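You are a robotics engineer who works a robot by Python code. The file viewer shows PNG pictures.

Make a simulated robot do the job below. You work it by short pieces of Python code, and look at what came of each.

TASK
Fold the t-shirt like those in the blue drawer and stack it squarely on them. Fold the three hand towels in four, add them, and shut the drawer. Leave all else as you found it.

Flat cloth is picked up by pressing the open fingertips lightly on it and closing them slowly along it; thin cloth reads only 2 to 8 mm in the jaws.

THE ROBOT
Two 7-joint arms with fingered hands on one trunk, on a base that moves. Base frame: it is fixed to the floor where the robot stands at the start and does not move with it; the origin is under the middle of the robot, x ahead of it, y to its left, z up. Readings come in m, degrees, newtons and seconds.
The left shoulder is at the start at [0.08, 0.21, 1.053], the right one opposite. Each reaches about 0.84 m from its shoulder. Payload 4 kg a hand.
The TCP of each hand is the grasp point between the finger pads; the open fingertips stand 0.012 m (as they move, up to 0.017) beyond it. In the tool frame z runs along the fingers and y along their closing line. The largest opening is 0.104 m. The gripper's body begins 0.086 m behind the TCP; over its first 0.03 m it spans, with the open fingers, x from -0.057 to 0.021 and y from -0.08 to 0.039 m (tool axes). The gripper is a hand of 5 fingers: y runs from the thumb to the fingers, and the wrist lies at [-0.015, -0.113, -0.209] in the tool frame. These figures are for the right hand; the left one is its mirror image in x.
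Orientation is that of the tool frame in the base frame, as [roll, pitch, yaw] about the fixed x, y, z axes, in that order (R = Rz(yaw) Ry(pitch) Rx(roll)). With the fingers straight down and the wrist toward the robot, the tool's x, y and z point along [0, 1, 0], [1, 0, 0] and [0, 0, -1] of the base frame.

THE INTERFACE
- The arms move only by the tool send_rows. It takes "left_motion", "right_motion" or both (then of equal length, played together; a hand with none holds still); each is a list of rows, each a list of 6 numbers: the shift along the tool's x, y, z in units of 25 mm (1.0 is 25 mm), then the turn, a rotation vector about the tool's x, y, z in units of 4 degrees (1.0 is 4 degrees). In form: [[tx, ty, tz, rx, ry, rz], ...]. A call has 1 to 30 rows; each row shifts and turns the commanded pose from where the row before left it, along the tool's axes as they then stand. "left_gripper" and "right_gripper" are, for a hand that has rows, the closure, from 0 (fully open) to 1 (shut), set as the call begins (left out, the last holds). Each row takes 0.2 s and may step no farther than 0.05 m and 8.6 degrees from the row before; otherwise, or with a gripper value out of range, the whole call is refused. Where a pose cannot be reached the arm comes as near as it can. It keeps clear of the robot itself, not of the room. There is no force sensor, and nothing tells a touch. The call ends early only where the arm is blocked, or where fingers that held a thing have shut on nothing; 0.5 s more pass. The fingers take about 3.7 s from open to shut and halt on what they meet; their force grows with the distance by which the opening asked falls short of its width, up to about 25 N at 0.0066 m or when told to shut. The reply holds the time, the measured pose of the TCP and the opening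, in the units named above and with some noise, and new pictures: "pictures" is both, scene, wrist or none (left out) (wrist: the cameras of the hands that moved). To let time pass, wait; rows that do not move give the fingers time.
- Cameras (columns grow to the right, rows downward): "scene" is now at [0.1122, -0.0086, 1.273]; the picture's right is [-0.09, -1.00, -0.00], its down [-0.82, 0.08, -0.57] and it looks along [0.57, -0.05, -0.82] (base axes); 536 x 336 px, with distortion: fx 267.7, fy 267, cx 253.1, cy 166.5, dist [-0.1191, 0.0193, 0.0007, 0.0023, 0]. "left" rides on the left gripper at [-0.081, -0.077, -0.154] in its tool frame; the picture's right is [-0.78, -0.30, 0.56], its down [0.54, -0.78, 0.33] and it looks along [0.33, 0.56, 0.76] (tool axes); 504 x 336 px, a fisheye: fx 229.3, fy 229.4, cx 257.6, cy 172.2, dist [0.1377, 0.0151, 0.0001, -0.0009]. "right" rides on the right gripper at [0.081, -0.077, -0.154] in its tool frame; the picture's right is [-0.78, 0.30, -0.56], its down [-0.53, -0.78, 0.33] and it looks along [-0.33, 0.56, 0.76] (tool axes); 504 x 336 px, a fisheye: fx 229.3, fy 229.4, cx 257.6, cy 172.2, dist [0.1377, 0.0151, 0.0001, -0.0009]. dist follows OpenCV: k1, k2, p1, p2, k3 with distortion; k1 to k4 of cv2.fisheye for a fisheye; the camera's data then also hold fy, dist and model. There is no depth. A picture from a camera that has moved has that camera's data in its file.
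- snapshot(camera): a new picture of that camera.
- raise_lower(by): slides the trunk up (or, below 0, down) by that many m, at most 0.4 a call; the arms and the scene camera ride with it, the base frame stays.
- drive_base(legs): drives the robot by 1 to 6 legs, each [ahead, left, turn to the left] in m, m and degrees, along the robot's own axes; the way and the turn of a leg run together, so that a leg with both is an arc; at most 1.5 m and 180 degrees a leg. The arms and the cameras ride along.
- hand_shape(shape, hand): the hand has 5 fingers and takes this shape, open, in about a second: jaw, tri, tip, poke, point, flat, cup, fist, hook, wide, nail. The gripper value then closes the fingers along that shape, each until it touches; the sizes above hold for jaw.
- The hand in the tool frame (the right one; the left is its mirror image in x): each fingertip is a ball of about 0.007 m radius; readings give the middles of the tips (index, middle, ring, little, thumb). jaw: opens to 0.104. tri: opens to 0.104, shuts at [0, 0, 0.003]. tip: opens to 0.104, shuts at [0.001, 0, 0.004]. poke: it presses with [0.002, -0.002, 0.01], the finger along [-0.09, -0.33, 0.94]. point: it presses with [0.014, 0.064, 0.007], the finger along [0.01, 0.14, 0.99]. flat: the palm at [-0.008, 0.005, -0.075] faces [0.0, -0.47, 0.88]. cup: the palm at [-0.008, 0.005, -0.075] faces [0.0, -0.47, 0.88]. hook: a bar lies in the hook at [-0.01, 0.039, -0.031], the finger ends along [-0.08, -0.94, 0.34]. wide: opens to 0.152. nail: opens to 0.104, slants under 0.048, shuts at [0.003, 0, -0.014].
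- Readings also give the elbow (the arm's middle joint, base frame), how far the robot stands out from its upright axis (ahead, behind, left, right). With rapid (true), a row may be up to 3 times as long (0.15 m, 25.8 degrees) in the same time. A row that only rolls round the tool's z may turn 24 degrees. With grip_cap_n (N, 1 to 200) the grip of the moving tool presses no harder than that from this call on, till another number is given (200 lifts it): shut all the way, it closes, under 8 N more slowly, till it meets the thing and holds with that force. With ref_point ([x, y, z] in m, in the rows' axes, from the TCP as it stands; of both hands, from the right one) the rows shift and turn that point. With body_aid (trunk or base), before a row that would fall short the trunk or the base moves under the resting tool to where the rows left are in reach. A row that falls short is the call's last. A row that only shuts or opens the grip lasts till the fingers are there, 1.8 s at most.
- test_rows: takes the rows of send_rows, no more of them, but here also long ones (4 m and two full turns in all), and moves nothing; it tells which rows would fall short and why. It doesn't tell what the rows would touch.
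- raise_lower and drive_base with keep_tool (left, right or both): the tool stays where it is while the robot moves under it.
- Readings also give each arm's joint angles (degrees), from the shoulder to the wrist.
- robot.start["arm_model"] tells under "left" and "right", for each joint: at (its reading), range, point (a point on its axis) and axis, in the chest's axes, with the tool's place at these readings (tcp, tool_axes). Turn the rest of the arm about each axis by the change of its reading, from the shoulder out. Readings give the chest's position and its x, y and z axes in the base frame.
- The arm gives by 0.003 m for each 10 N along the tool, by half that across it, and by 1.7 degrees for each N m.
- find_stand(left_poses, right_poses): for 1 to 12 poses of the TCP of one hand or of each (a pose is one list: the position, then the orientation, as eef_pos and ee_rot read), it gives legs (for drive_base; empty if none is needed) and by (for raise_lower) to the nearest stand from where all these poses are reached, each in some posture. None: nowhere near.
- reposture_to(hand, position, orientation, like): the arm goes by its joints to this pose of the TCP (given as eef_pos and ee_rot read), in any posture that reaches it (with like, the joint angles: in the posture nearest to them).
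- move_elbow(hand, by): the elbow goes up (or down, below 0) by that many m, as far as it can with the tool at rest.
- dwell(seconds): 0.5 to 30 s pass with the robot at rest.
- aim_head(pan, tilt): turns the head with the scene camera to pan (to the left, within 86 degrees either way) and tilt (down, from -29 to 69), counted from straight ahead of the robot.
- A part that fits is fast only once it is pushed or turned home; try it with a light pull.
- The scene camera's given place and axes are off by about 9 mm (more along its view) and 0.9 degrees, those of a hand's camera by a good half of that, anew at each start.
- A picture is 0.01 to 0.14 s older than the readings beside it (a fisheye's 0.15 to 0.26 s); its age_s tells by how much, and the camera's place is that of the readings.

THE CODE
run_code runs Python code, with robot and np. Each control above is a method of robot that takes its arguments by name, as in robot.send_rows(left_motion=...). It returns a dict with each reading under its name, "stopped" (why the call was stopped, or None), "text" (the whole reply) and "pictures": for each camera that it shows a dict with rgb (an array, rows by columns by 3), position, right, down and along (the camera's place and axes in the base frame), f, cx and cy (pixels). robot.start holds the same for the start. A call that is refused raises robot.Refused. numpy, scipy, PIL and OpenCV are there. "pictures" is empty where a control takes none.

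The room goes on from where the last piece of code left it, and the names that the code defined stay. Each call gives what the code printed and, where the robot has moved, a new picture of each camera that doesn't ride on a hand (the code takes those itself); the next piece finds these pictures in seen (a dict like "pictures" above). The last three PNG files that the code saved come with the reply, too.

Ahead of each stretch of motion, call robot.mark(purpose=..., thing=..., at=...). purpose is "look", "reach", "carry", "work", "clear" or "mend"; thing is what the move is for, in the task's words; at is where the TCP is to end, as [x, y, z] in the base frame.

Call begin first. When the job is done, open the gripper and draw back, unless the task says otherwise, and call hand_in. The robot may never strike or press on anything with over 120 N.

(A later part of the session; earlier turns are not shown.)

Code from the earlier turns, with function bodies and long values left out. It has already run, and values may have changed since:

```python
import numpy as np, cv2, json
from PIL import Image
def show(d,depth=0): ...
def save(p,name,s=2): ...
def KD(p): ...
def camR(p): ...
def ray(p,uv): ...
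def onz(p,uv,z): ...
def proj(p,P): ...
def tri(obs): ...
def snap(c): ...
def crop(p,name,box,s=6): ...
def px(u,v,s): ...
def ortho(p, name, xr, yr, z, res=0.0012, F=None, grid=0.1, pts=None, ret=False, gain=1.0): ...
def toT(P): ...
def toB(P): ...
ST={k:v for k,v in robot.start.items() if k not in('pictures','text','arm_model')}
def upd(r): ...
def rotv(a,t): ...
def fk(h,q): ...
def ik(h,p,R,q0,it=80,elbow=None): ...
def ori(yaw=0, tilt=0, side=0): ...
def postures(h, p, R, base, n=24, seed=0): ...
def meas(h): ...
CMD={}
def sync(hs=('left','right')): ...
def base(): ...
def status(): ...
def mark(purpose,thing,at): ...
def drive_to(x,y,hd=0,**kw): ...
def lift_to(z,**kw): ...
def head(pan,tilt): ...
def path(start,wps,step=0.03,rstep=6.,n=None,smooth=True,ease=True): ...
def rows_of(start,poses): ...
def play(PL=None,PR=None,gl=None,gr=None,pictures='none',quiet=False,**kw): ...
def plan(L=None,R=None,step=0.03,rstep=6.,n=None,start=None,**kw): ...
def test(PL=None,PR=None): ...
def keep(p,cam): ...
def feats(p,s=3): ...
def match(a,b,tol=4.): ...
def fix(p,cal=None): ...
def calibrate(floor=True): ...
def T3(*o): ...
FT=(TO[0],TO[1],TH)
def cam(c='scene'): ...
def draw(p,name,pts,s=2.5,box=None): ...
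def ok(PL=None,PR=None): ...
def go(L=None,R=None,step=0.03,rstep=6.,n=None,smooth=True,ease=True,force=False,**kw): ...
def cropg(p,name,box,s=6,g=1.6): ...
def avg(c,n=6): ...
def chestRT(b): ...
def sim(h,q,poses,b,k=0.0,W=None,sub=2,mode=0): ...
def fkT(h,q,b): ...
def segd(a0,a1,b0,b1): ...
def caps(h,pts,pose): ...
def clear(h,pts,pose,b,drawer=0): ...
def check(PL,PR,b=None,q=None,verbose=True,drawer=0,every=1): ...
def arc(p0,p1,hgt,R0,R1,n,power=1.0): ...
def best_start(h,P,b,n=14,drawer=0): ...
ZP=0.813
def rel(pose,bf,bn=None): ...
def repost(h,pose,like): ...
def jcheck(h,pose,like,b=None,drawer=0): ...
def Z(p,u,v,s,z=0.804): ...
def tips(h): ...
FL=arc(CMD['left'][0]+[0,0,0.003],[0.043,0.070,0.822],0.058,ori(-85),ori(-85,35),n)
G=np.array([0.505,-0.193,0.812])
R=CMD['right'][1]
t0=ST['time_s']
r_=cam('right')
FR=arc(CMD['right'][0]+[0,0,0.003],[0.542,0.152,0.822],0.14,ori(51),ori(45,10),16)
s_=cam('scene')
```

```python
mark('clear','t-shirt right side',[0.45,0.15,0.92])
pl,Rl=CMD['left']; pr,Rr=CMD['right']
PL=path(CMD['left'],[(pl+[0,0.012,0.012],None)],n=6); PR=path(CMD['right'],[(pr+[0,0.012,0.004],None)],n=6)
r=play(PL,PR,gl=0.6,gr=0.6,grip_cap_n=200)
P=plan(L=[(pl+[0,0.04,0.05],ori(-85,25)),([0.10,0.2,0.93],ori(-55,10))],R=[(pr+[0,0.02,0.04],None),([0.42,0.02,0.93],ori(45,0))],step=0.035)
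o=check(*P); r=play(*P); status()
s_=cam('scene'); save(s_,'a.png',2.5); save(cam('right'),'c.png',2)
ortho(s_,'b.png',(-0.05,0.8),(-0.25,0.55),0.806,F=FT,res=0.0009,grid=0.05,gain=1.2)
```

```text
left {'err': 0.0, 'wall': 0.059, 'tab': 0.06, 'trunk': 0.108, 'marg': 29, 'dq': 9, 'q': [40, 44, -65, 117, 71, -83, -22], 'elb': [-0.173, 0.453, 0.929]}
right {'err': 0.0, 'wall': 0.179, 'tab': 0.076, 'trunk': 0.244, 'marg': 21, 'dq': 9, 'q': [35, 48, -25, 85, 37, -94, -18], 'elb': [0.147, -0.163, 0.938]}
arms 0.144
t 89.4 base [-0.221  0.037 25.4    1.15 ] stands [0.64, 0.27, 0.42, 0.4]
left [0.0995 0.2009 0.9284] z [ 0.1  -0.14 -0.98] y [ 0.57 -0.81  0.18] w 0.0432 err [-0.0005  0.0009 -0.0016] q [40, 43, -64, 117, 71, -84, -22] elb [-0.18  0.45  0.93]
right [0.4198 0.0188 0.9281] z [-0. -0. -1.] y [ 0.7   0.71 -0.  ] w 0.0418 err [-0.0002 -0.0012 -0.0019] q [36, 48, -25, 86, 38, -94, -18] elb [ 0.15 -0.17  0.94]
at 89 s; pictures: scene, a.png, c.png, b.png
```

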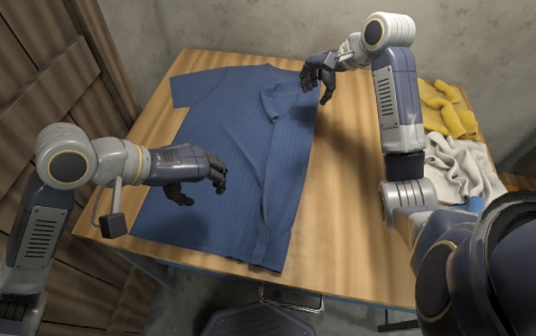

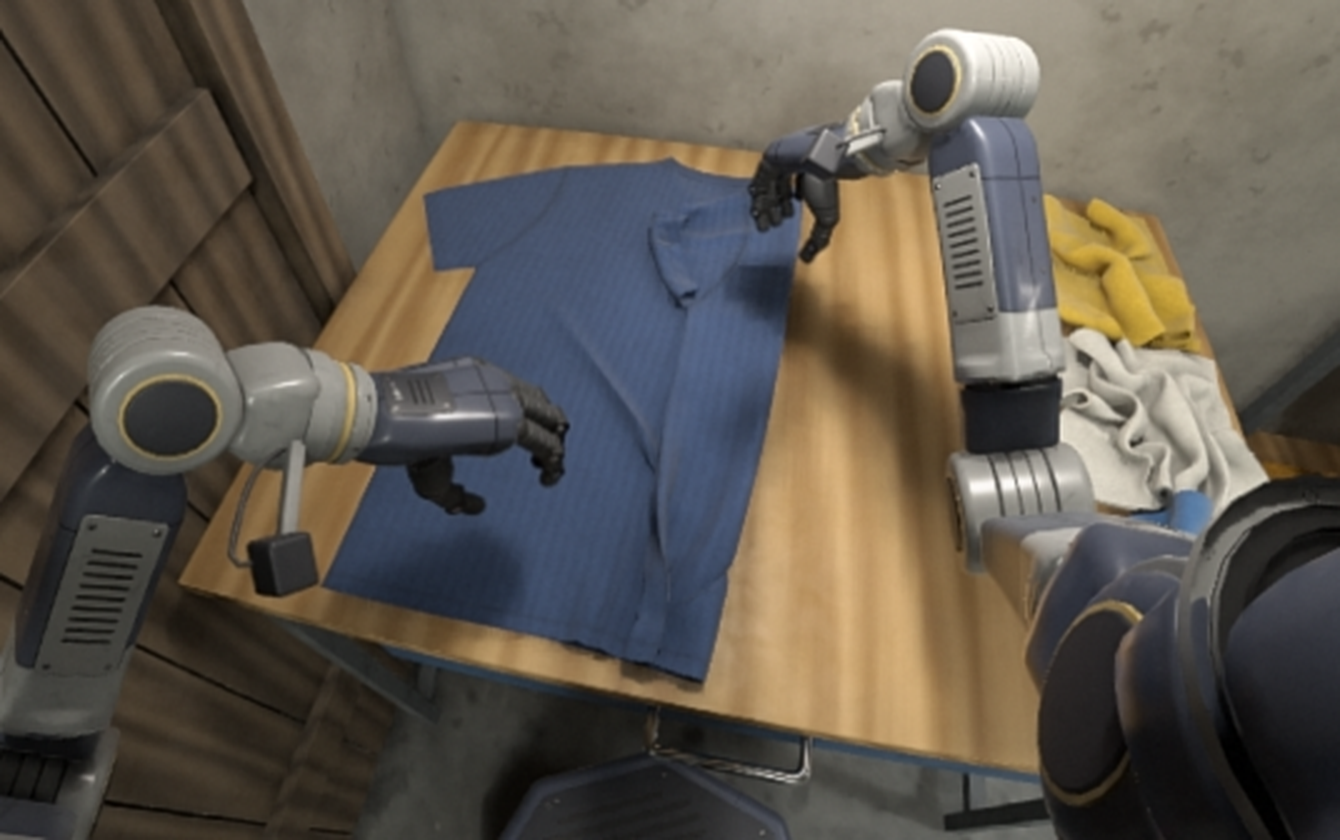

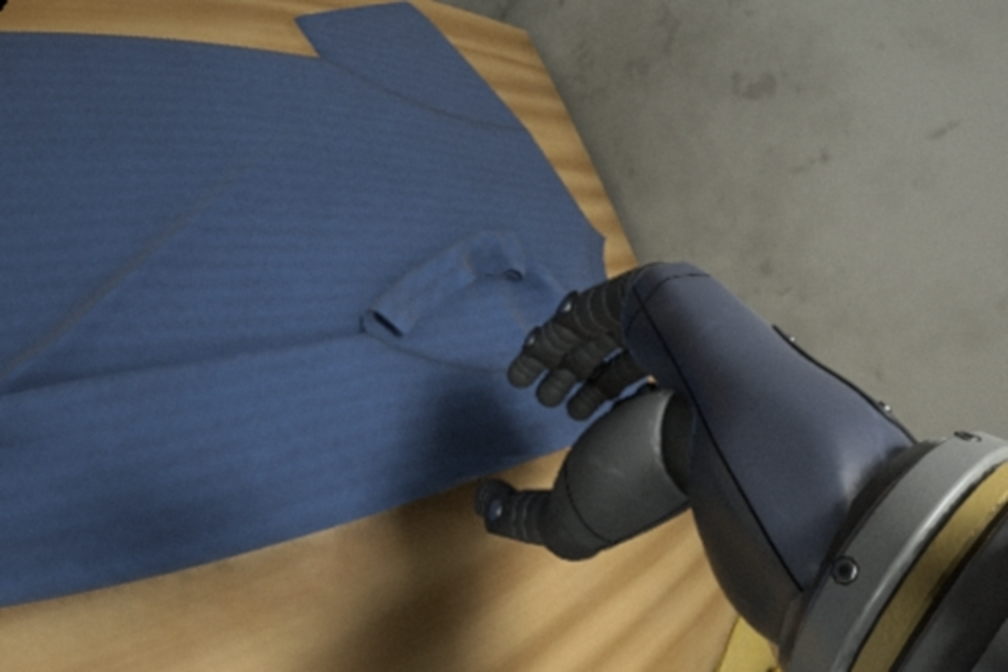

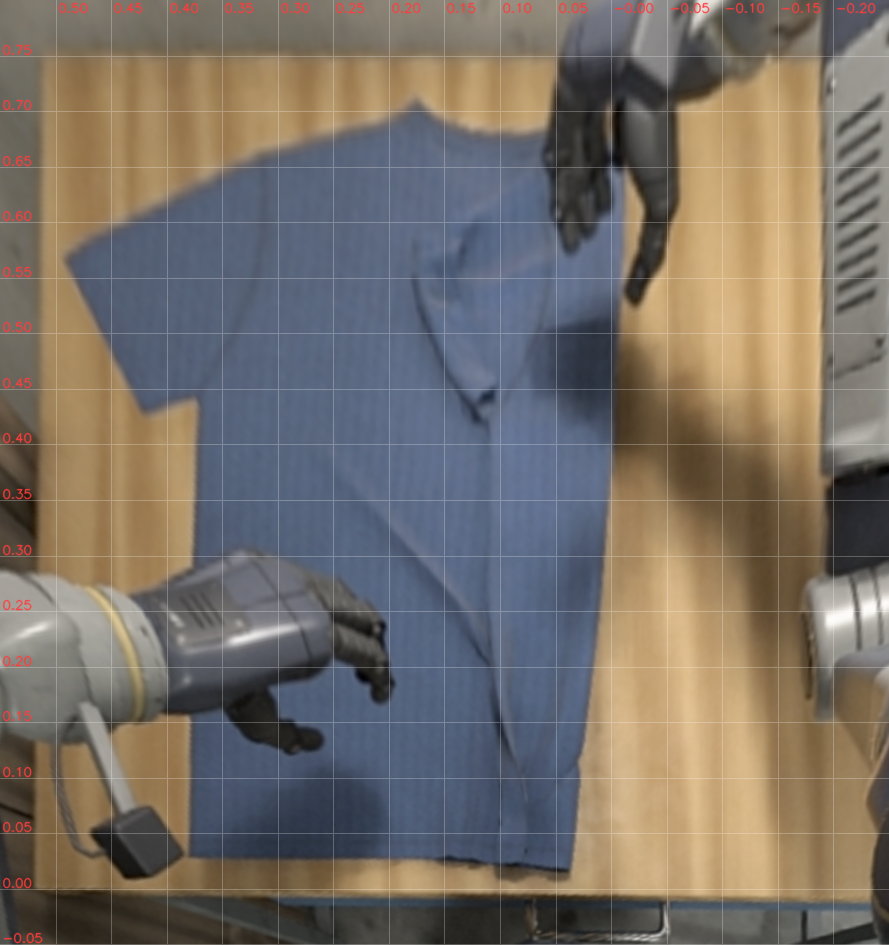

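```python
F0=np.array([0.553,0.447,ZP]); N0=np.array([0.048,0.348,ZP])
def foldL(n=8):
    F=[(F0,ori(28))]+arc(F0,[0.553,0.07,0.822],0.15,ori(28),ori(-20,15),n)
    N=[(N0,ori(85))]+arc(N0-[0,0.015,0],[0.046,0.195,0.822],0.058,ori(85),ori(85,30),n)
    return F,N
F,N=foldL()
for b in [(-0.225,0.17,-20,1.15),(-0.25,0.19,-25,1.15),(-0.24,0.19,-15,1.15),(-0.22,0.19,-20,1.2)]:
    print(b); A=best_start('left',F,b,16)[:4]; Bq=best_start('right',N,b,16)[:3]
    for a in A:
        for c in Bq[:2]:
            o=check(F,N,b,dict(left=a[1],right=c[1]),verbose=False,every=2)
            print('  L',a[1].astype(int),a[2],a[3],a[4],'R',c[1].astype(int),c[2],c[3],c[4],'arms',round(o['arms'],3))
```

```text
(-0.225, 0.17, -20, 1.15)
  L [ 16  58  32  42 -35 -59  13] [0.067 0.051 0.167] 39 0.0 R [-33  39 -51  84  42 -73 -17] [0.17  0.039 0.033] 33 0.0 arms -0.02
  L [ 16  58  32  42 -35 -59  13] [0.067 0.051 0.167] 39 0.0 R [-26  46 -65  84  49 -67 -11] [0.17  0.039 0.033] 34 0.0 arms -0.02
  L [ 25  55   6  42 -18 -63  21] [0.067 0.051 0.193] 37 0.0 R [-33  39 -51  84  42 -73 -17] [0.17  0.039 0.033] 33 0.0 arms -0.003
  L [ 25  55   6  42 -18 -63  21] [0.067 0.051 0.193] 37 0.0 R [-26  46 -65  84  49 -67 -11] [0.17  0.039 0.033] 34 0.0 arms -0.003
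  L [ 28  55  -3  42 -12 -63  24] [0.067 0.051 0.203] 36 0.0 R [-33  39 -51  84  42 -73 -17] [0.17  0.039 0.033] 33 0.0 arms 0.005
  L [ 28  55  -3  42 -12 -63  24] [0.067 0.051 0.203] 36 0.0 R [-26  46 -65  84  49 -67 -11] [0.17  0.039 0.033] 34 0.0 arms 0.005
  L [  6  70  77  42 -68 -47   1] [0.067 0.051 0.157] 39 0.0 R [-33  39 -51  84  42 -73 -17] [0.17  0.039 0.033] 33 0.0 arms -0.019
  L [  6  70  77  42 -68 -47   1] [0.067 0.051 0.157] 39 0.0 R [-26  46 -65  84  49 -67 -11] [0.17  0.039 0.033] 34 0.0 arms -0.019
(-0.25, 0.19, -25, 1.15)
  L [ 27  58  12  38 -23 -60  21] [0.067 0.051 0.205] 34 0.0 R [-35  41 -48  79  46 -74 -25] [0.17  0.039 0.058] 33 0.0 arms -0.002
  L [ 27  58  12  38 -23 -60  21] [0.067 0.051 0.205] 34 0.0 R [-25  55 -74  79  62 -61 -15] [0.17  0.039 0.058] 46 0.0 arms -0.002
  L [ 31  58   1  38 -16 -61  24] [0.067 0.051 0.216] 34 0.0 R [-35  41 -48  79  46 -74 -25] [0.17  0.039 0.058] 33 0.0 arms 0.006
  L [ 31  58   1  38 -16 -61  24] [0.067 0.051 0.216] 34 0.0 R [-25  55 -74  79  62 -61 -15] [0.17  0.039 0.058] 46 0.0 arms 0.006
  L [ 21  60  33  38 -37 -57  15] [0.067 0.051 0.19 ] 34 0.0 R [-35  41 -48  79  46 -74 -25] [0.17  0.039 0.058] 33 0.0 arms -0.013
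  L [ 21  60  33  38 -37 -57  15] [0.067 0.051 0.19 ] 34 0.0 R [-25  55 -74  79  62 -61 -15] [0.17  0.039 0.058] 46 0.0 arms -0.013
  L [ 46  63 -48  38  19 -61  40] [0.051 0.051 0.267] 34 0.0 R [-35  41 -48  79  46 -74 -25] [0.17  0.039 0.058] 33 0.0 arms 0.064
  L [ 46  63 -48  38  19 -61  40] [0.051 0.051 0.267] 34 0.0 R [-25  55 -74  79  62 -61 -15] [0.17  0.039 0.058] 46 0.0 arms 0.064
(-0.24, 0.19, -15, 1.15)
  L [  4  75  84  28 -87 -44  15] [0.067 0.051 0.171] 16 0.0 R [-41  29 -25  89  32 -82 -28] [0.17  0.039 0.041] 27 0.0 arms 0.011
  L [  4  75  84  28 -87 -44  15] [0.067 0.051 0.171] 16 0.0 R [-27  34 -46  89  39 -77 -21] [0.17  0.039 0.048] 28 0.0 arms 0.011
  L [ 21  63 -12  28  -8 -59  32] [0.067 0.051 0.215] 16 0.0 R [-41  29 -25  89  32 -82 -28] [0.17  0.039 0.041] 27 0.0 arms 0.039
  L [ 21  63 -12  28  -8 -59  32] [0.067 0.051 0.215] 16 0.0 R [-27  34 -46  89  39 -77 -21] [0.17  0.039 0.048] 28 0.0 arms 0.039
  L [ 17  63   5  28 -21 -58  28] [0.067 0.051 0.204] 16 0.0 R [-41  29 -25  89  32 -82 -28] [0.17  0.039 0.041] 27 0.0 arms 0.023
  L [ 17  63   5  28 -21 -58  28] [0.067 0.051 0.204] 16 0.0 R [-27  34 -46  89  39 -77 -21] [0.17  0.039 0.048] 28 0.0 arms 0.023
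  L [  6  69  57  28 -62 -50  17] [0.067 0.051 0.171] 16 0.0 R [-41  29 -25  89  32 -82 -28] [0.17  0.039 0.041] 27 0.0 arms 0.005
  L [  6  69  57  28 -62 -50  17] [0.067 0.051 0.171] 16 0.0 R [-27  34 -46  89  39 -77 -21] [0.17  0.039 0.048] 28 0.0 arms 0.005
(-0.22, 0.19, -20, 1.2)
  L [ 24  52   2  39 -17 -57  27] [0.067 0.051 0.192] 30 0.0 R [-40  26 -35  84  33 -73 -30] [0.17  0.039 0.028] 32 0.0 arms 0.027
  L [ 24  52   2  39 -17 -57  27] [0.067 0.051 0.192] 30 0.0 R [-25  35 -60  84  42 -66 -20] [0.17  0.039 0.028] 30 0.0 arms 0.027
  L [ 27  52  -6  39 -12 -57  30] [0.067 0.051 0.201] 30 0.0 R [-40  26 -35  84  33 -73 -30] [0.17  0.039 0.028] 32 0.0 arms 0.036
  L [ 27  52  -6  39 -12 -57  30] [0.067 0.051 0.201] 30 0.0 R [-25  35 -60  84  42 -66 -20] [0.17  0.039 0.028] 30 0.0 arms 0.036
  L [ 13  54  34  39 -38 -53  17] [0.067 0.051 0.162] 30 0.0 R [-40  26 -35  84  33 -73 -30] [0.17  0.039 0.028] 32 0.0 arms 0.007
  L [ 13  54  34  39 -38 -53  17] [0.067 0.051 0.162] 30 0.0 R [-25  35 -60  84  42 -66 -20] [0.17  0.039 0.028] 30 0.0 arms 0.007
  L [  4  69  87  39 -77 -39   5] [0.067 0.051 0.156] 30 0.0 R [-40  26 -35  84  33 -73 -30] [0.17  0.039 0.028] 32 0.0 arms 0.024
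  L [  4  69  87  39 -77 -39   5] [0.067 0.051 0.156] 30 0.0 R [-25  35 -60  84  42 -66 -20] [0.17  0.039 0.028] 30 0.0 arms 0.024
at 89 s; pictures: none, as the robot has not moved
```

```python
mark('work','t-shirt right crease, smoothing',[0.075,-0.005,0.815])
P=plan(R=[([0.2,0.03,0.89],ori(70)),([0.075,0.036,0.84],ori(85)),([0.075,0.036,0.8135],None)],step=0.035)
o=check(*P); assert ok(*P); r=play(*P); print((meas('right')[0]-CMD['right'][0]).round(4))
r=go(R=[([0.075,-0.004,0.8135],None)],n=6); status()
s_=cam('scene'); save(cam('right'),'c.png',2); save(cam('left'),'a.png',2)
ortho(s_,'b.png',(-0.05,0.8),(-0.25,0.55),0.806,F=FT,res=0.0009,grid=0.05,gain=1.2)
```

```text
left {'err': 0.0, 'wall': 0.062, 'tab': 0.155, 'trunk': 0.13, 'marg': 30, 'dq': 0, 'q': [40, 44, -64, 117, 71, -83, -22], 'elb': [-0.173, 0.45, 0.926]}
right {'err': 0.0, 'wall': 0.309, 'tab': -0.003, 'trunk': -0.05, 'marg': 1, 'dq': 10, 'q': [46, -22, -29, 135, 27, -106, -69], 'elb': [-0.183, -0.082, 0.878]}
arms 0.085
[-0.0008 -0.0015  0.001 ]
t 94.2 base [-0.221  0.037 25.4    1.15 ] stands [0.43, 0.27, 0.42, 0.33]
left [0.0985 0.2014 0.9285] z [ 0.1  -0.15 -0.98] y [ 0.57 -0.8   0.18] w 0.0432 err [-0.0015  0.0014 -0.0015] q [40, 43, -64, 117, 71, -83, -22] elb [-0.18  0.45  0.93]
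right [ 0.0746 -0.0045  0.815 ] z [ 0.  0. -1.] y [0.08 1.   0.01] w 0.0424 err [-0.0004 -0.0005  0.0015] q [51, -21, -19, 136, 34, -113, -78] elb [-0.18 -0.07  0.88]
at 94 s; pictures: scene, c.png, a.png, b.png
```

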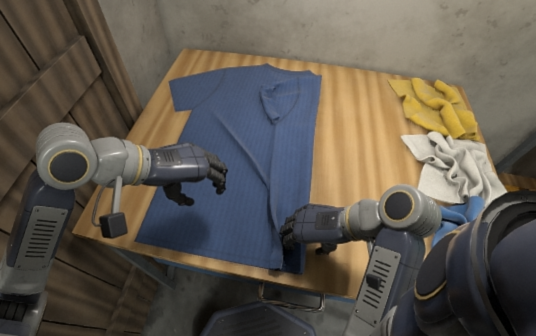

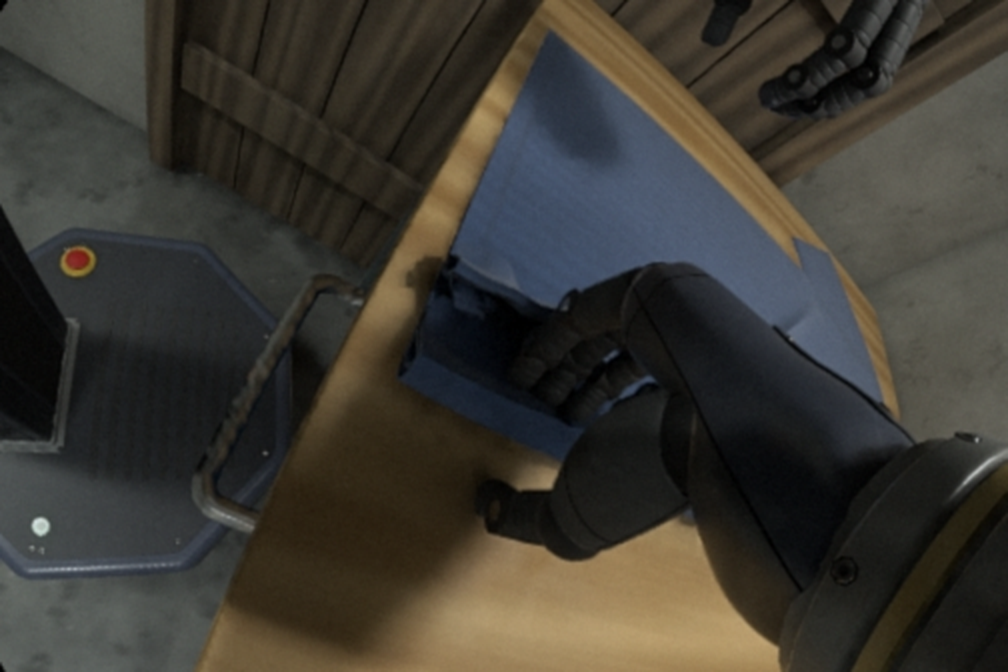

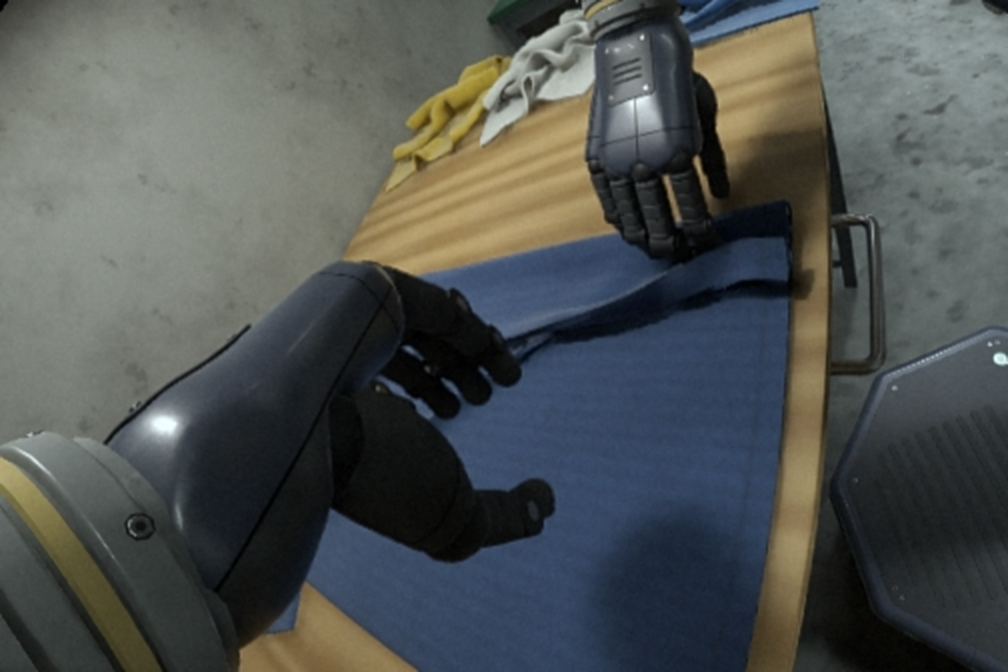

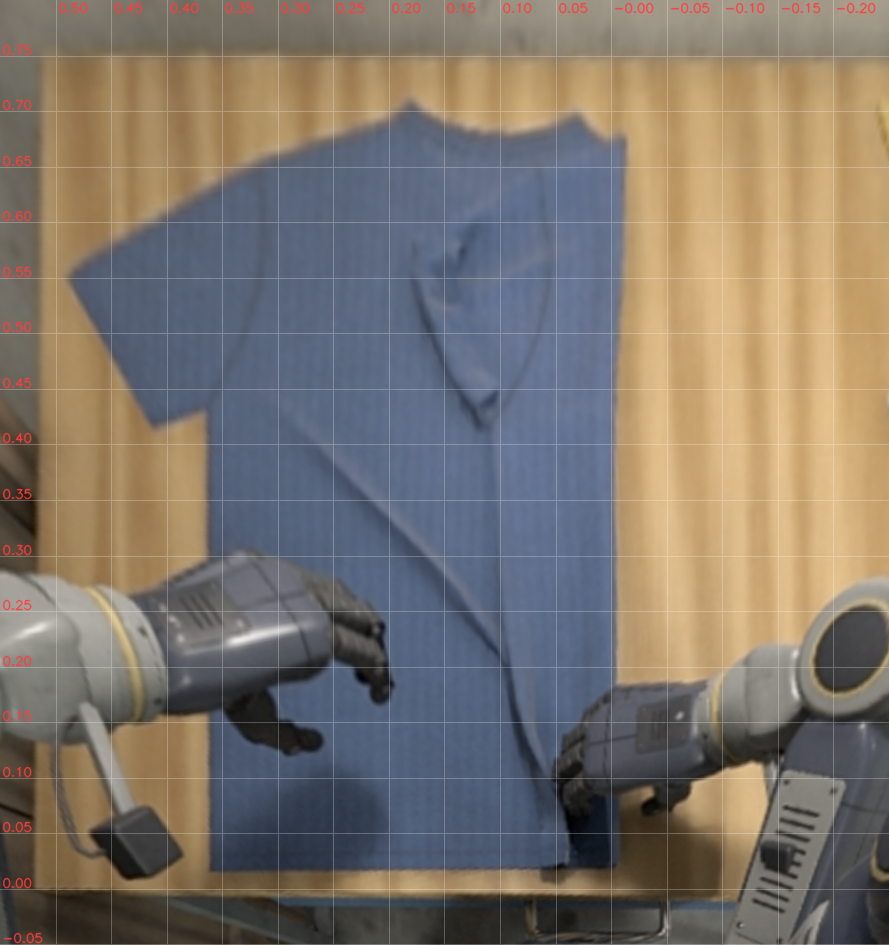

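```python
def safe(o,wall=0.02,tab=0.015,trunk=-0.01,arms=0.0,marg=2):
    good=o['arms']>arms
    for h in('left','right'):
        v=o[h]; good&=v['err']<0.003 and v['wall']>wall and v['tab']>tab and v['trunk']>trunk and v['marg']>=marg
    return good
def run(P,lim={},**kw):
    o=check(*P,drawer=lim.get('drawer',0))
    if not safe(o,**{k:v for k,v in lim.items() if k!='drawer'}): raise RuntimeError('clearance')
    if not ok(*P): raise RuntimeError('reach')
    r=play(*P,**kw)
    if r['bad']: status(); raise RuntimeError('stopped')
    return r
B2=(-0.235,0.18,-21,1.19)
mark('reach','t-shirt left sleeve and hem corner',[0.54,0.445,0.82])
lift_to(1.19); drive_to(*B2[:3]); S=head(15,56); status()
F0=np.array([0.538,0.445,ZP]); N0=np.array([0.04,0.33,ZP])
qL=jcheck('left',(F0+[0,0,0.05],ori(28)),[40,56,-38,40,12,-58,38])
qR=jcheck('right',(N0+[0,-0.03,0.05],ori(85)),[-30,38,-55,82,42,-68,-22])
P=plan(L=[([0.40,0.33,0.93],ori(0)),(F0+[0,0,0.05],ori(28))],step=0.04,rstep=8); o=check(*P)
s_=cam('scene'); ortho(s_,'b.png',(-0.05,0.8),(-0.25,0.55),0.806,F=FT,res=0.0009,grid=0.05,gain=1.2)
```

```text
t 99.2 base [ -0.238   0.181 -20.5     1.19 ] stands [0.43, 0.27, 0.43, 0.33]
left [0.1025 0.0609 0.9681] z [-0.04 -0.17 -0.98] y [-0.2  -0.96  0.18] w 0.0432 err [ 0.0004 -0.0004 -0.0002] q [40, 44, -65, 117, 71, -83, -22] elb [0.09 0.43 0.97]
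right [-0.0649 -0.0639  0.8523] z [-0.  0. -1.] y [ 0.78  0.62 -0.  ] w 0.0413 err [ 0.0003 -0.0004 -0.0002] q [52, -22, -20, 135, 32, -113, -79] elb [-0.28  0.08  0.92]
left q [41, 59, -39, 45, 11, -66, 38] e 0.0 wall,tab,trunk [0.063 0.101 0.131] arms 0.137 tcp min [0.1  0.06 0.86] max [0.54 0.44 0.97]
right q [-21, 35, -54, 93, 45, -78, -22] e 0.0 wall,tab,trunk [ 0.218  0.088 -0.062] arms -0.039 tcp min [-0.06 -0.06  0.85] max [0.08 0.3  0.86]
left {'err': 0.0, 'wall': 0.019, 'tab': 0.094, 'trunk': 0.135, 'marg': 26, 'dq': 12, 'q': [43, 61, -48, 45, 17, -65, 41], 'elb': [0.139, 0.465, 1.034]}
right {'err': 0.0, 'wall': 0.435, 'tab': 0.108, 'trunk': -0.061, 'marg': 2, 'dq': 0, 'q': [51, -21, -19, 135, 33, -113, -79], 'elb': [-0.284, 0.077, 0.918]}
arms 0.149
at 99 s; pictures: scene, b.png
```

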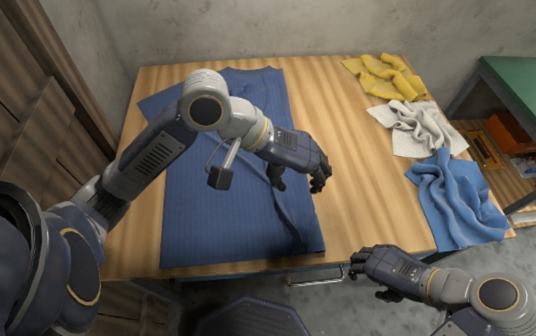

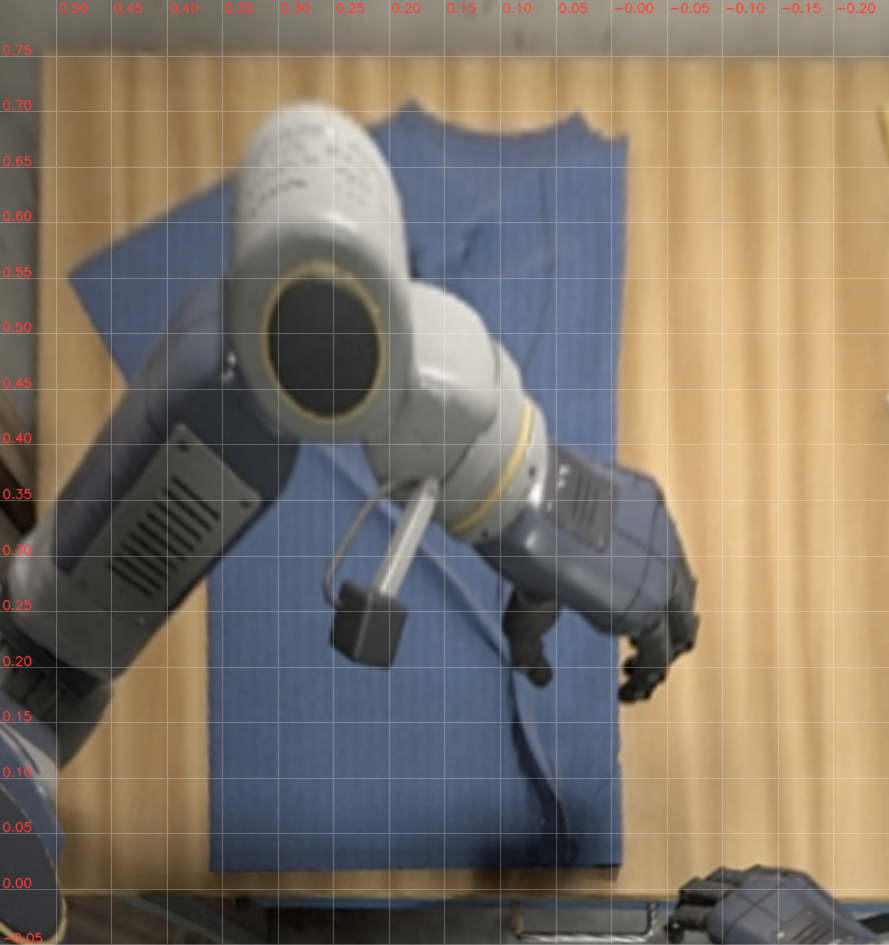

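```python
F0=np.array([0.541,0.437,0.812]); N0=np.array([0.042,0.332,0.8112])
pL=(F0+[0,0,0.045],ori(30)); pR=(N0+[0,-0.02,0.045],ori(85))
qL=jcheck('left',pL,[41,59,-39,45,11,-66,38]); repost('left',pL,qL)
qR=jcheck('right',pR,[-21,35,-54,93,45,-78,-22]); repost('right',pR,qR); status()
l_=cam('left'); r_=cam('right')
ortho(l_,'a.png',(0.38,0.7),(0.25,0.55),0.804,F=FT,res=0.0005,grid=0.05,gain=1.3,pts=[F0])
ortho(r_,'b.png',(-0.03,0.2),(0.2,0.45),0.804,F=FT,res=0.0005,grid=0.05,gain=1.3,pts=[N0])
```

```text
left q [39, 59, -39, 43, 9, -66, 42] e 0.0 wall,tab,trunk [0.07  0.095 0.131] arms 0.137 tcp min [0.1  0.06 0.86] max [0.54 0.44 0.97]
right q [-23, 36, -54, 91, 45, -76, -21] e 0.0 wall,tab,trunk [ 0.206  0.086 -0.062] arms 0.072 tcp min [-0.06 -0.06  0.85] max [0.08 0.31 0.86]
t 106.2 base [ -0.238   0.181 -20.5     1.19 ] stands [0.68, 0.27, 0.59, 0.29]
left [0.5408 0.4369 0.8571] z [ 0.  0. -1.] y [0.87 0.5  0.  ] w 0.0432 err [-0.0002 -0.0001  0.0001] q [40, 58, -39, 46, 9, -67, 41] elb [0.14 0.44 1.02]
right [0.0425 0.3117 0.8559] z [-0.  0. -1.] y [0.09 1.   0.  ] w 0.0413 err [ 0.0005 -0.0003 -0.0003] q [-24, 36, -53, 91, 44, -77, -22] elb [-0.07 -0.05  0.94]
at 106 s; pictures: scene, a.png, b.png
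```

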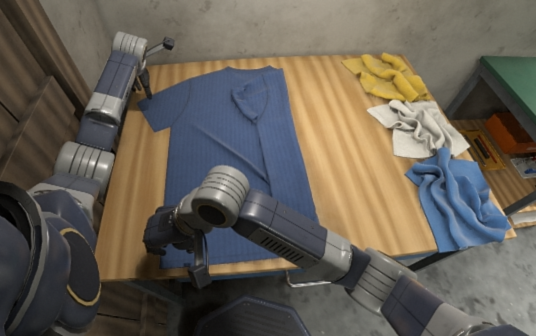

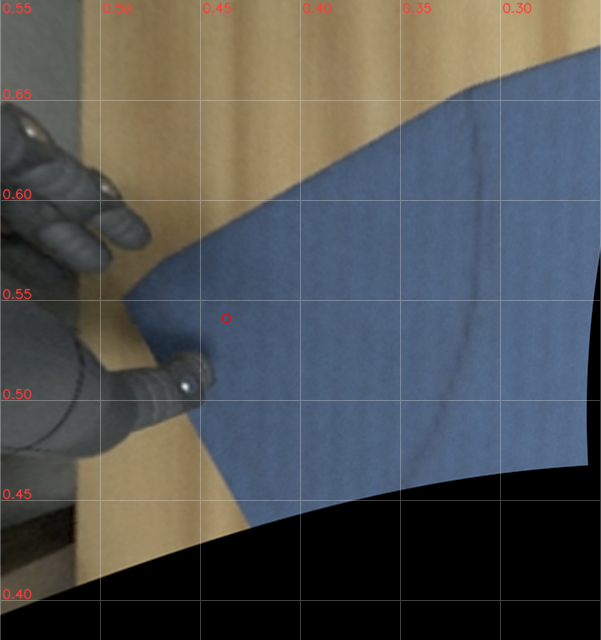

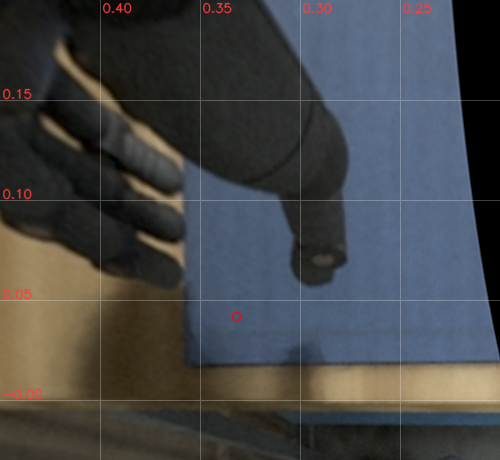

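```python
def gaps():
    for h in('left','right'):
        t=tips(h); print(h,'gap idx/mid-thumb',(t[0,1]-t[4,1]).round(4),(t[1,1]-t[4,1]).round(4),'dz',(meas(h)[0]-CMD[h][0])[2].round(4),end=' | ')
    print()
def close(sl=None,sr=None,n=12,m=9,cap=7):
    """shut along the surface; sl, sr: shift along tool y while shutting"""
    P={}
    for h,s in(('left',sl),('right',sr)):
        if s is not None:
            p,R=CMD[h]; d=R[:,1]*[1,1,0]; P[h]=[(p+d*s*min(1,(i+1)/m),R) for i in range(n)]
    return play(P.get('left'),P.get('right'),gl=1 if sl is not None else None,gr=1 if sr is not None else None,grip_cap_n=cap)
def handpics():
    l_=cam('left'); r_=cam('right')
    ims=[cv2.resize(p['rgb'][b[1]:b[3],b[0]:b[2]],None,fx=3.2,fy=3.2,interpolation=cv2.INTER_CUBIC) for p,b in((l_,(160,110,400,320)),(r_,(110,110,350,320)))]
    Image.fromarray((255*(np.hstack(ims)/255.)**(1/1.4)).astype(np.uint8)).save('h.png'); return l_,r_
N0=np.array([0.042,0.329,0.8112])
r=go(L=[(F0+[0,0,0.008],None),(F0,None)],R=[(N0+[0,0,0.008],None),(N0,None)],n=5,gl=0.56,gr=0.66); gaps()
mark('work','t-shirt left side fold',[0.54,0.08,0.82])
r=close(-0.016,-0.013); gaps(); status()
l_,r_=handpics()
```

```text
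left gap idx/mid-thumb 0.061 0.0617 dz 0.0006 | right gap idx/mid-thumb 0.0508 0.0501 dz 0.0018 | 
left gap idx/mid-thumb 0.0135 0.0129 dz 0.0015 | right gap idx/mid-thumb 0.0142 0.0138 dz 0.0021 | 
t 110.2 base [ -0.238   0.181 -20.5     1.19 ] stands [0.67, 0.27, 0.56, 0.29]
left [0.5266 0.4287 0.8135] z [ 0. -0. -1.] y [0.87 0.5  0.  ] w 0.0 err [-0.0005 -0.0003  0.0015] q [40, 53, -39, 46, 6, -63, 44] elb [0.12 0.44 1.  ]
right [0.0414 0.3171 0.8133] z [ 0.    0.01 -1.  ] y [0.09 1.   0.01] w 0.0 err [0.0005 0.0011 0.0021] q [-24, 32, -54, 87, 42, -71, -26] elb [-0.09 -0.05  0.93]
at 110 s; pictures: scene, h.png
```

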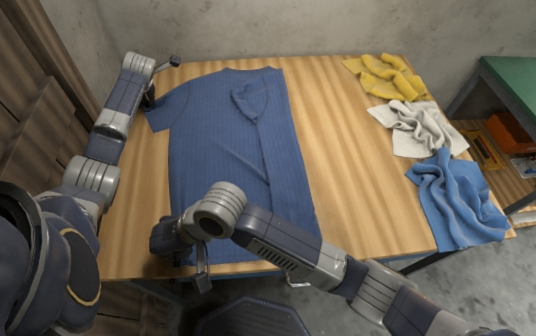

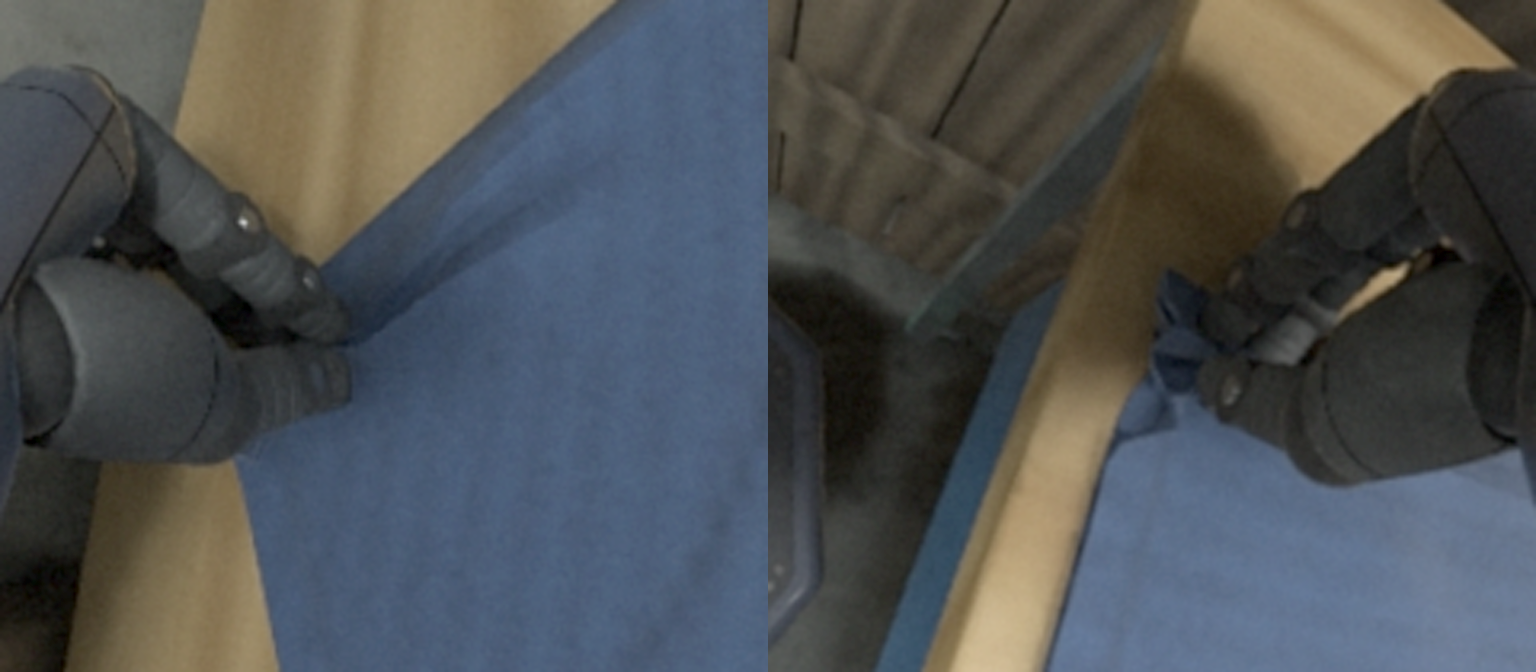

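```python
FL=arc(CMD['left'][0]+[0,0,0.003],[0.535,0.088,0.822],0.135,ori(30),ori(-15,15),16)
FR=arc(CMD['right'][0]+[0,0,0.003],[0.041,0.212,0.820],0.045,ori(85),ori(85,30),16)
o=check(FL,FR)
r=play(FL[:1],FR[:1],gl=1,gr=1,grip_cap_n=15); gaps(); l_,r_=handpics()
```

```text
left {'err': 0.0, 'wall': 0.072, 'tab': 0.052, 'trunk': 0.237, 'marg': 37, 'dq': 7, 'q': [12, 55, -47, 39, 9, -38, 36], 'elb': [0.146, 0.332, 1.006]}
right {'err': 0.0, 'wall': 0.208, 'tab': 0.037, 'trunk': 0.04, 'marg': 37, 'dq': 5, 'q': [11, 1, -43, 96, 66, -78, -77], 'elb': [-0.252, -0.05, 0.89]}
arms 0.078
left gap idx/mid-thumb 0.012 0.012 dz 0.0004 | right gap idx/mid-thumb 0.0124 0.0105 dz -0.0004 |
at 111 s; pictures: scene, h.png
```

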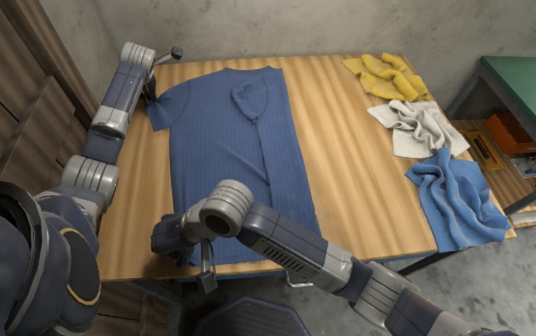

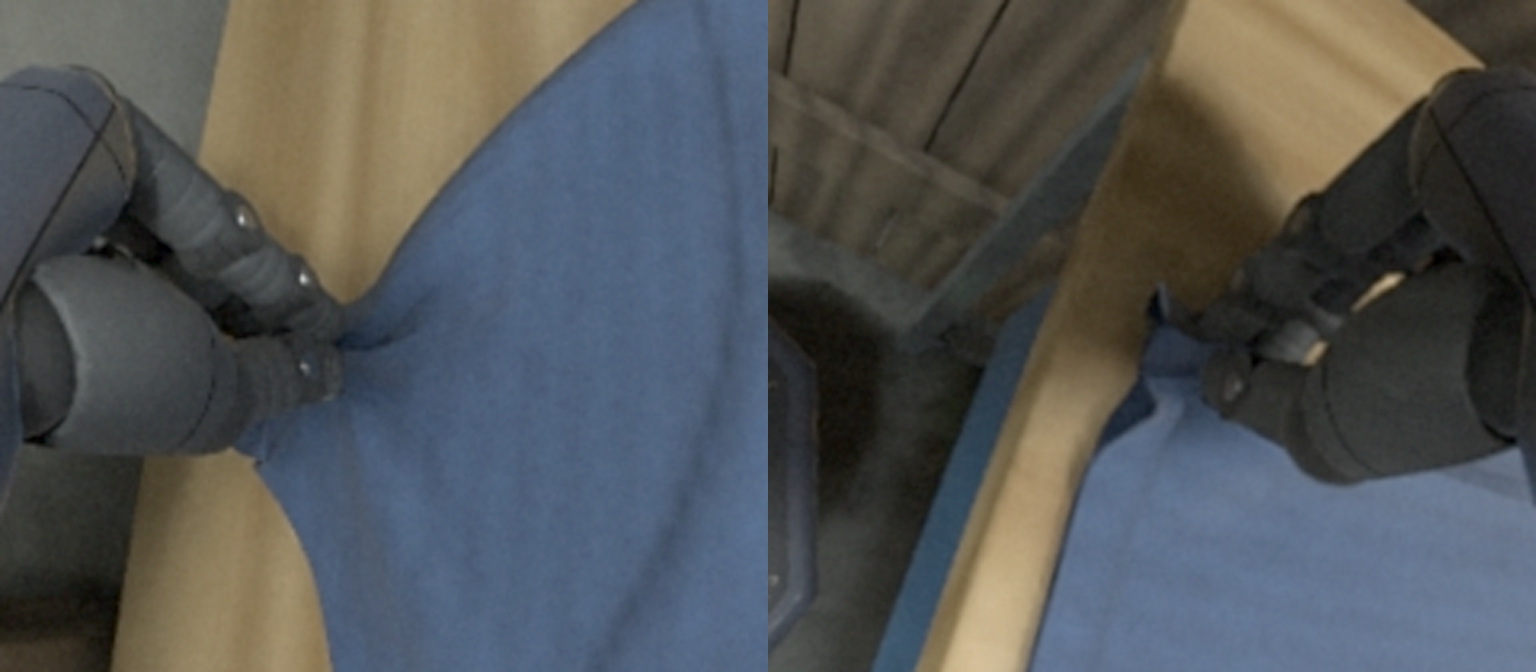

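```python
r=play(FL[1:8],FR[1:8]); gaps(); l_,r_=handpics(); save(cam('scene'),'a.png',2.5)
```

```text
left gap idx/mid-thumb 0.012 0.012 dz 0.0006 | right gap idx/mid-thumb 0.0132 0.0109 dz -0.0001 |
at 114 s; pictures: scene, h.png, a.png
```

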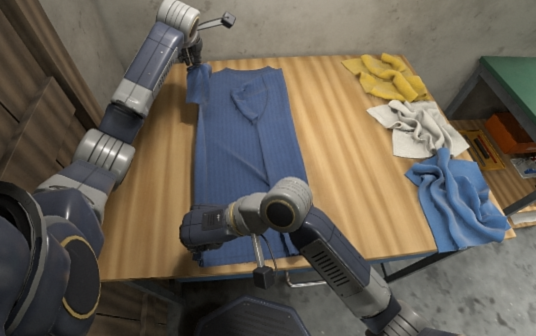

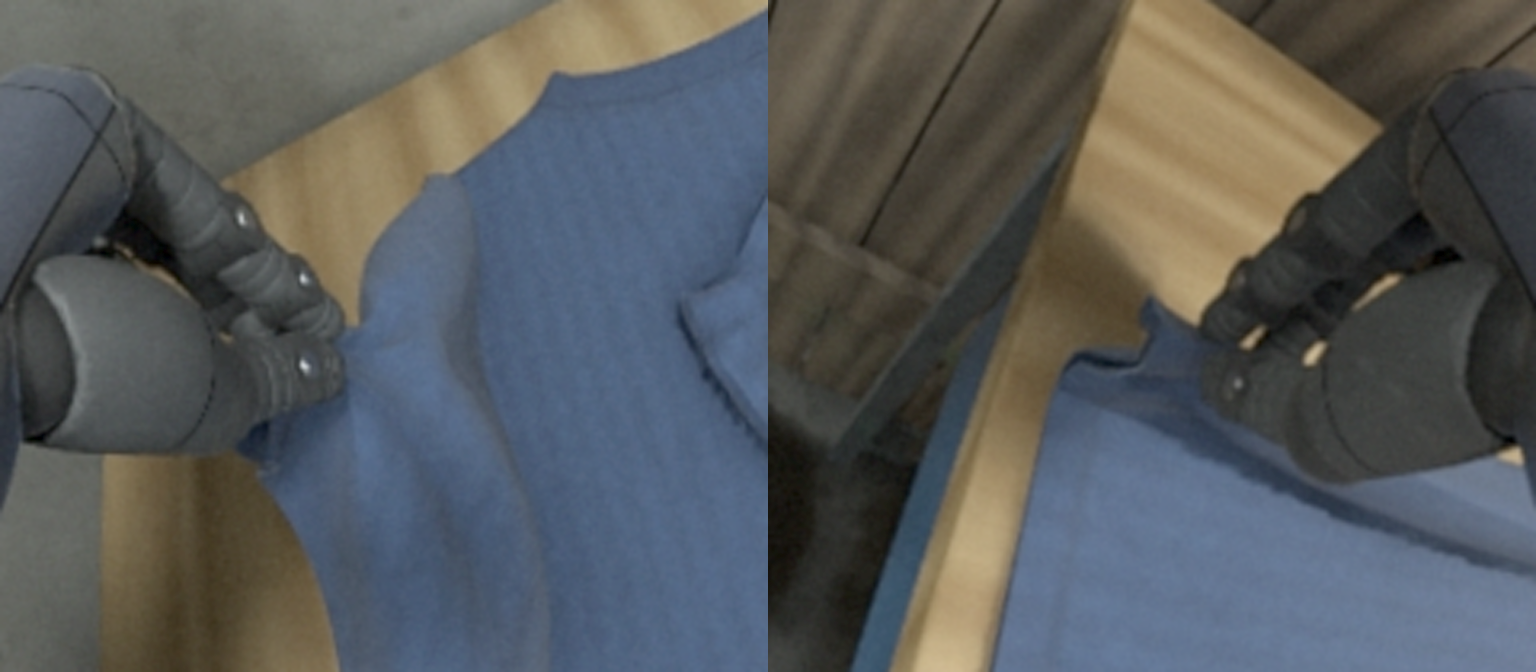

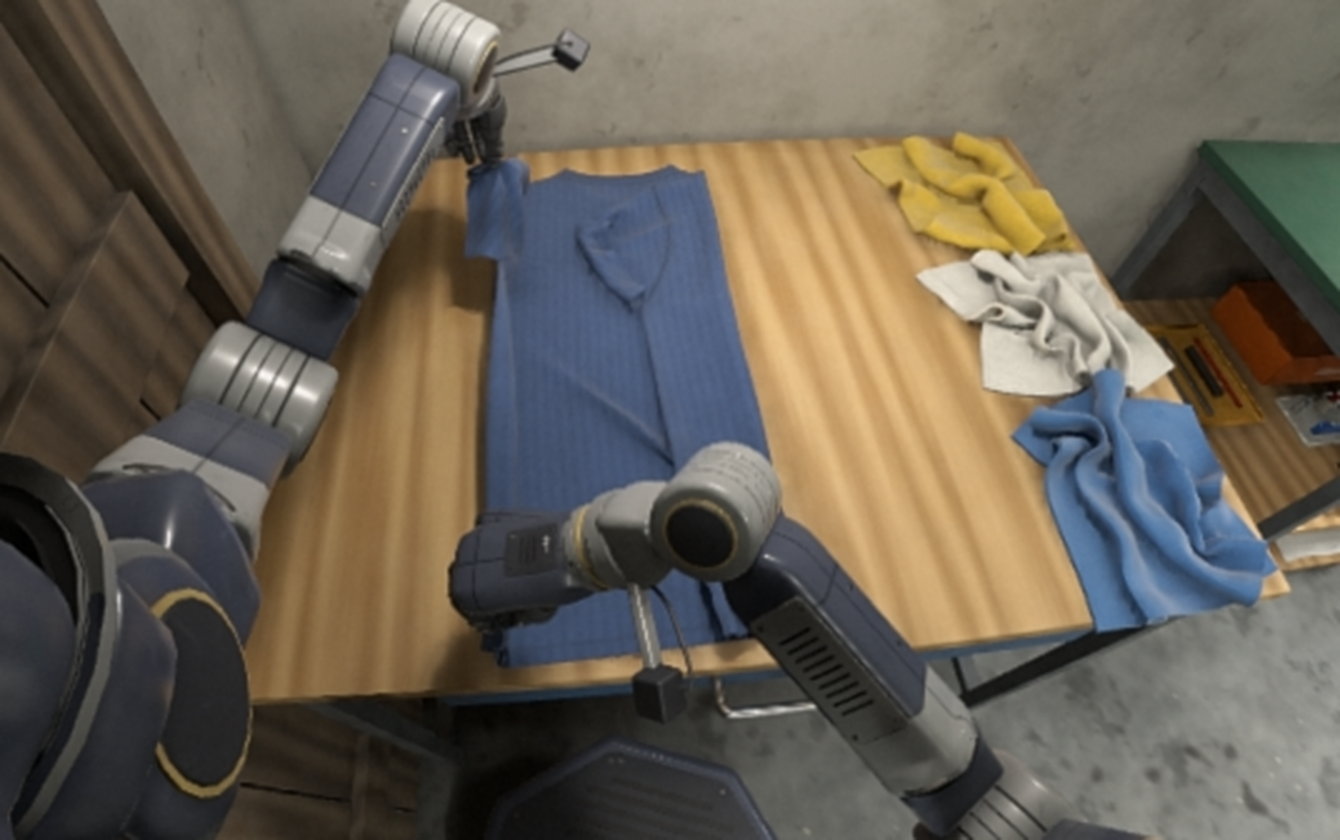

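```python
r=play(FL[8:14],FR[8:14]); gaps(); l_,r_=handpics(); s_=cam('scene')
ortho(s_,'b.png',(-0.05,0.8),(-0.15,0.45),0.806,F=FT,res=0.0009,grid=0.05,gain=1.2)
print(CMD['left'][0],CMD['right'][0])
```

```text
left gap idx/mid-thumb 0.012 0.012 dz -0.0002 | right gap idx/mid-thumb 0.0132 0.0109 dz 0.0005 | 
[0.53435947 0.11580177 0.87309155] [0.04098915 0.22048317 0.83674788]
at 116 s; pictures: scene, h.png, b.png
```

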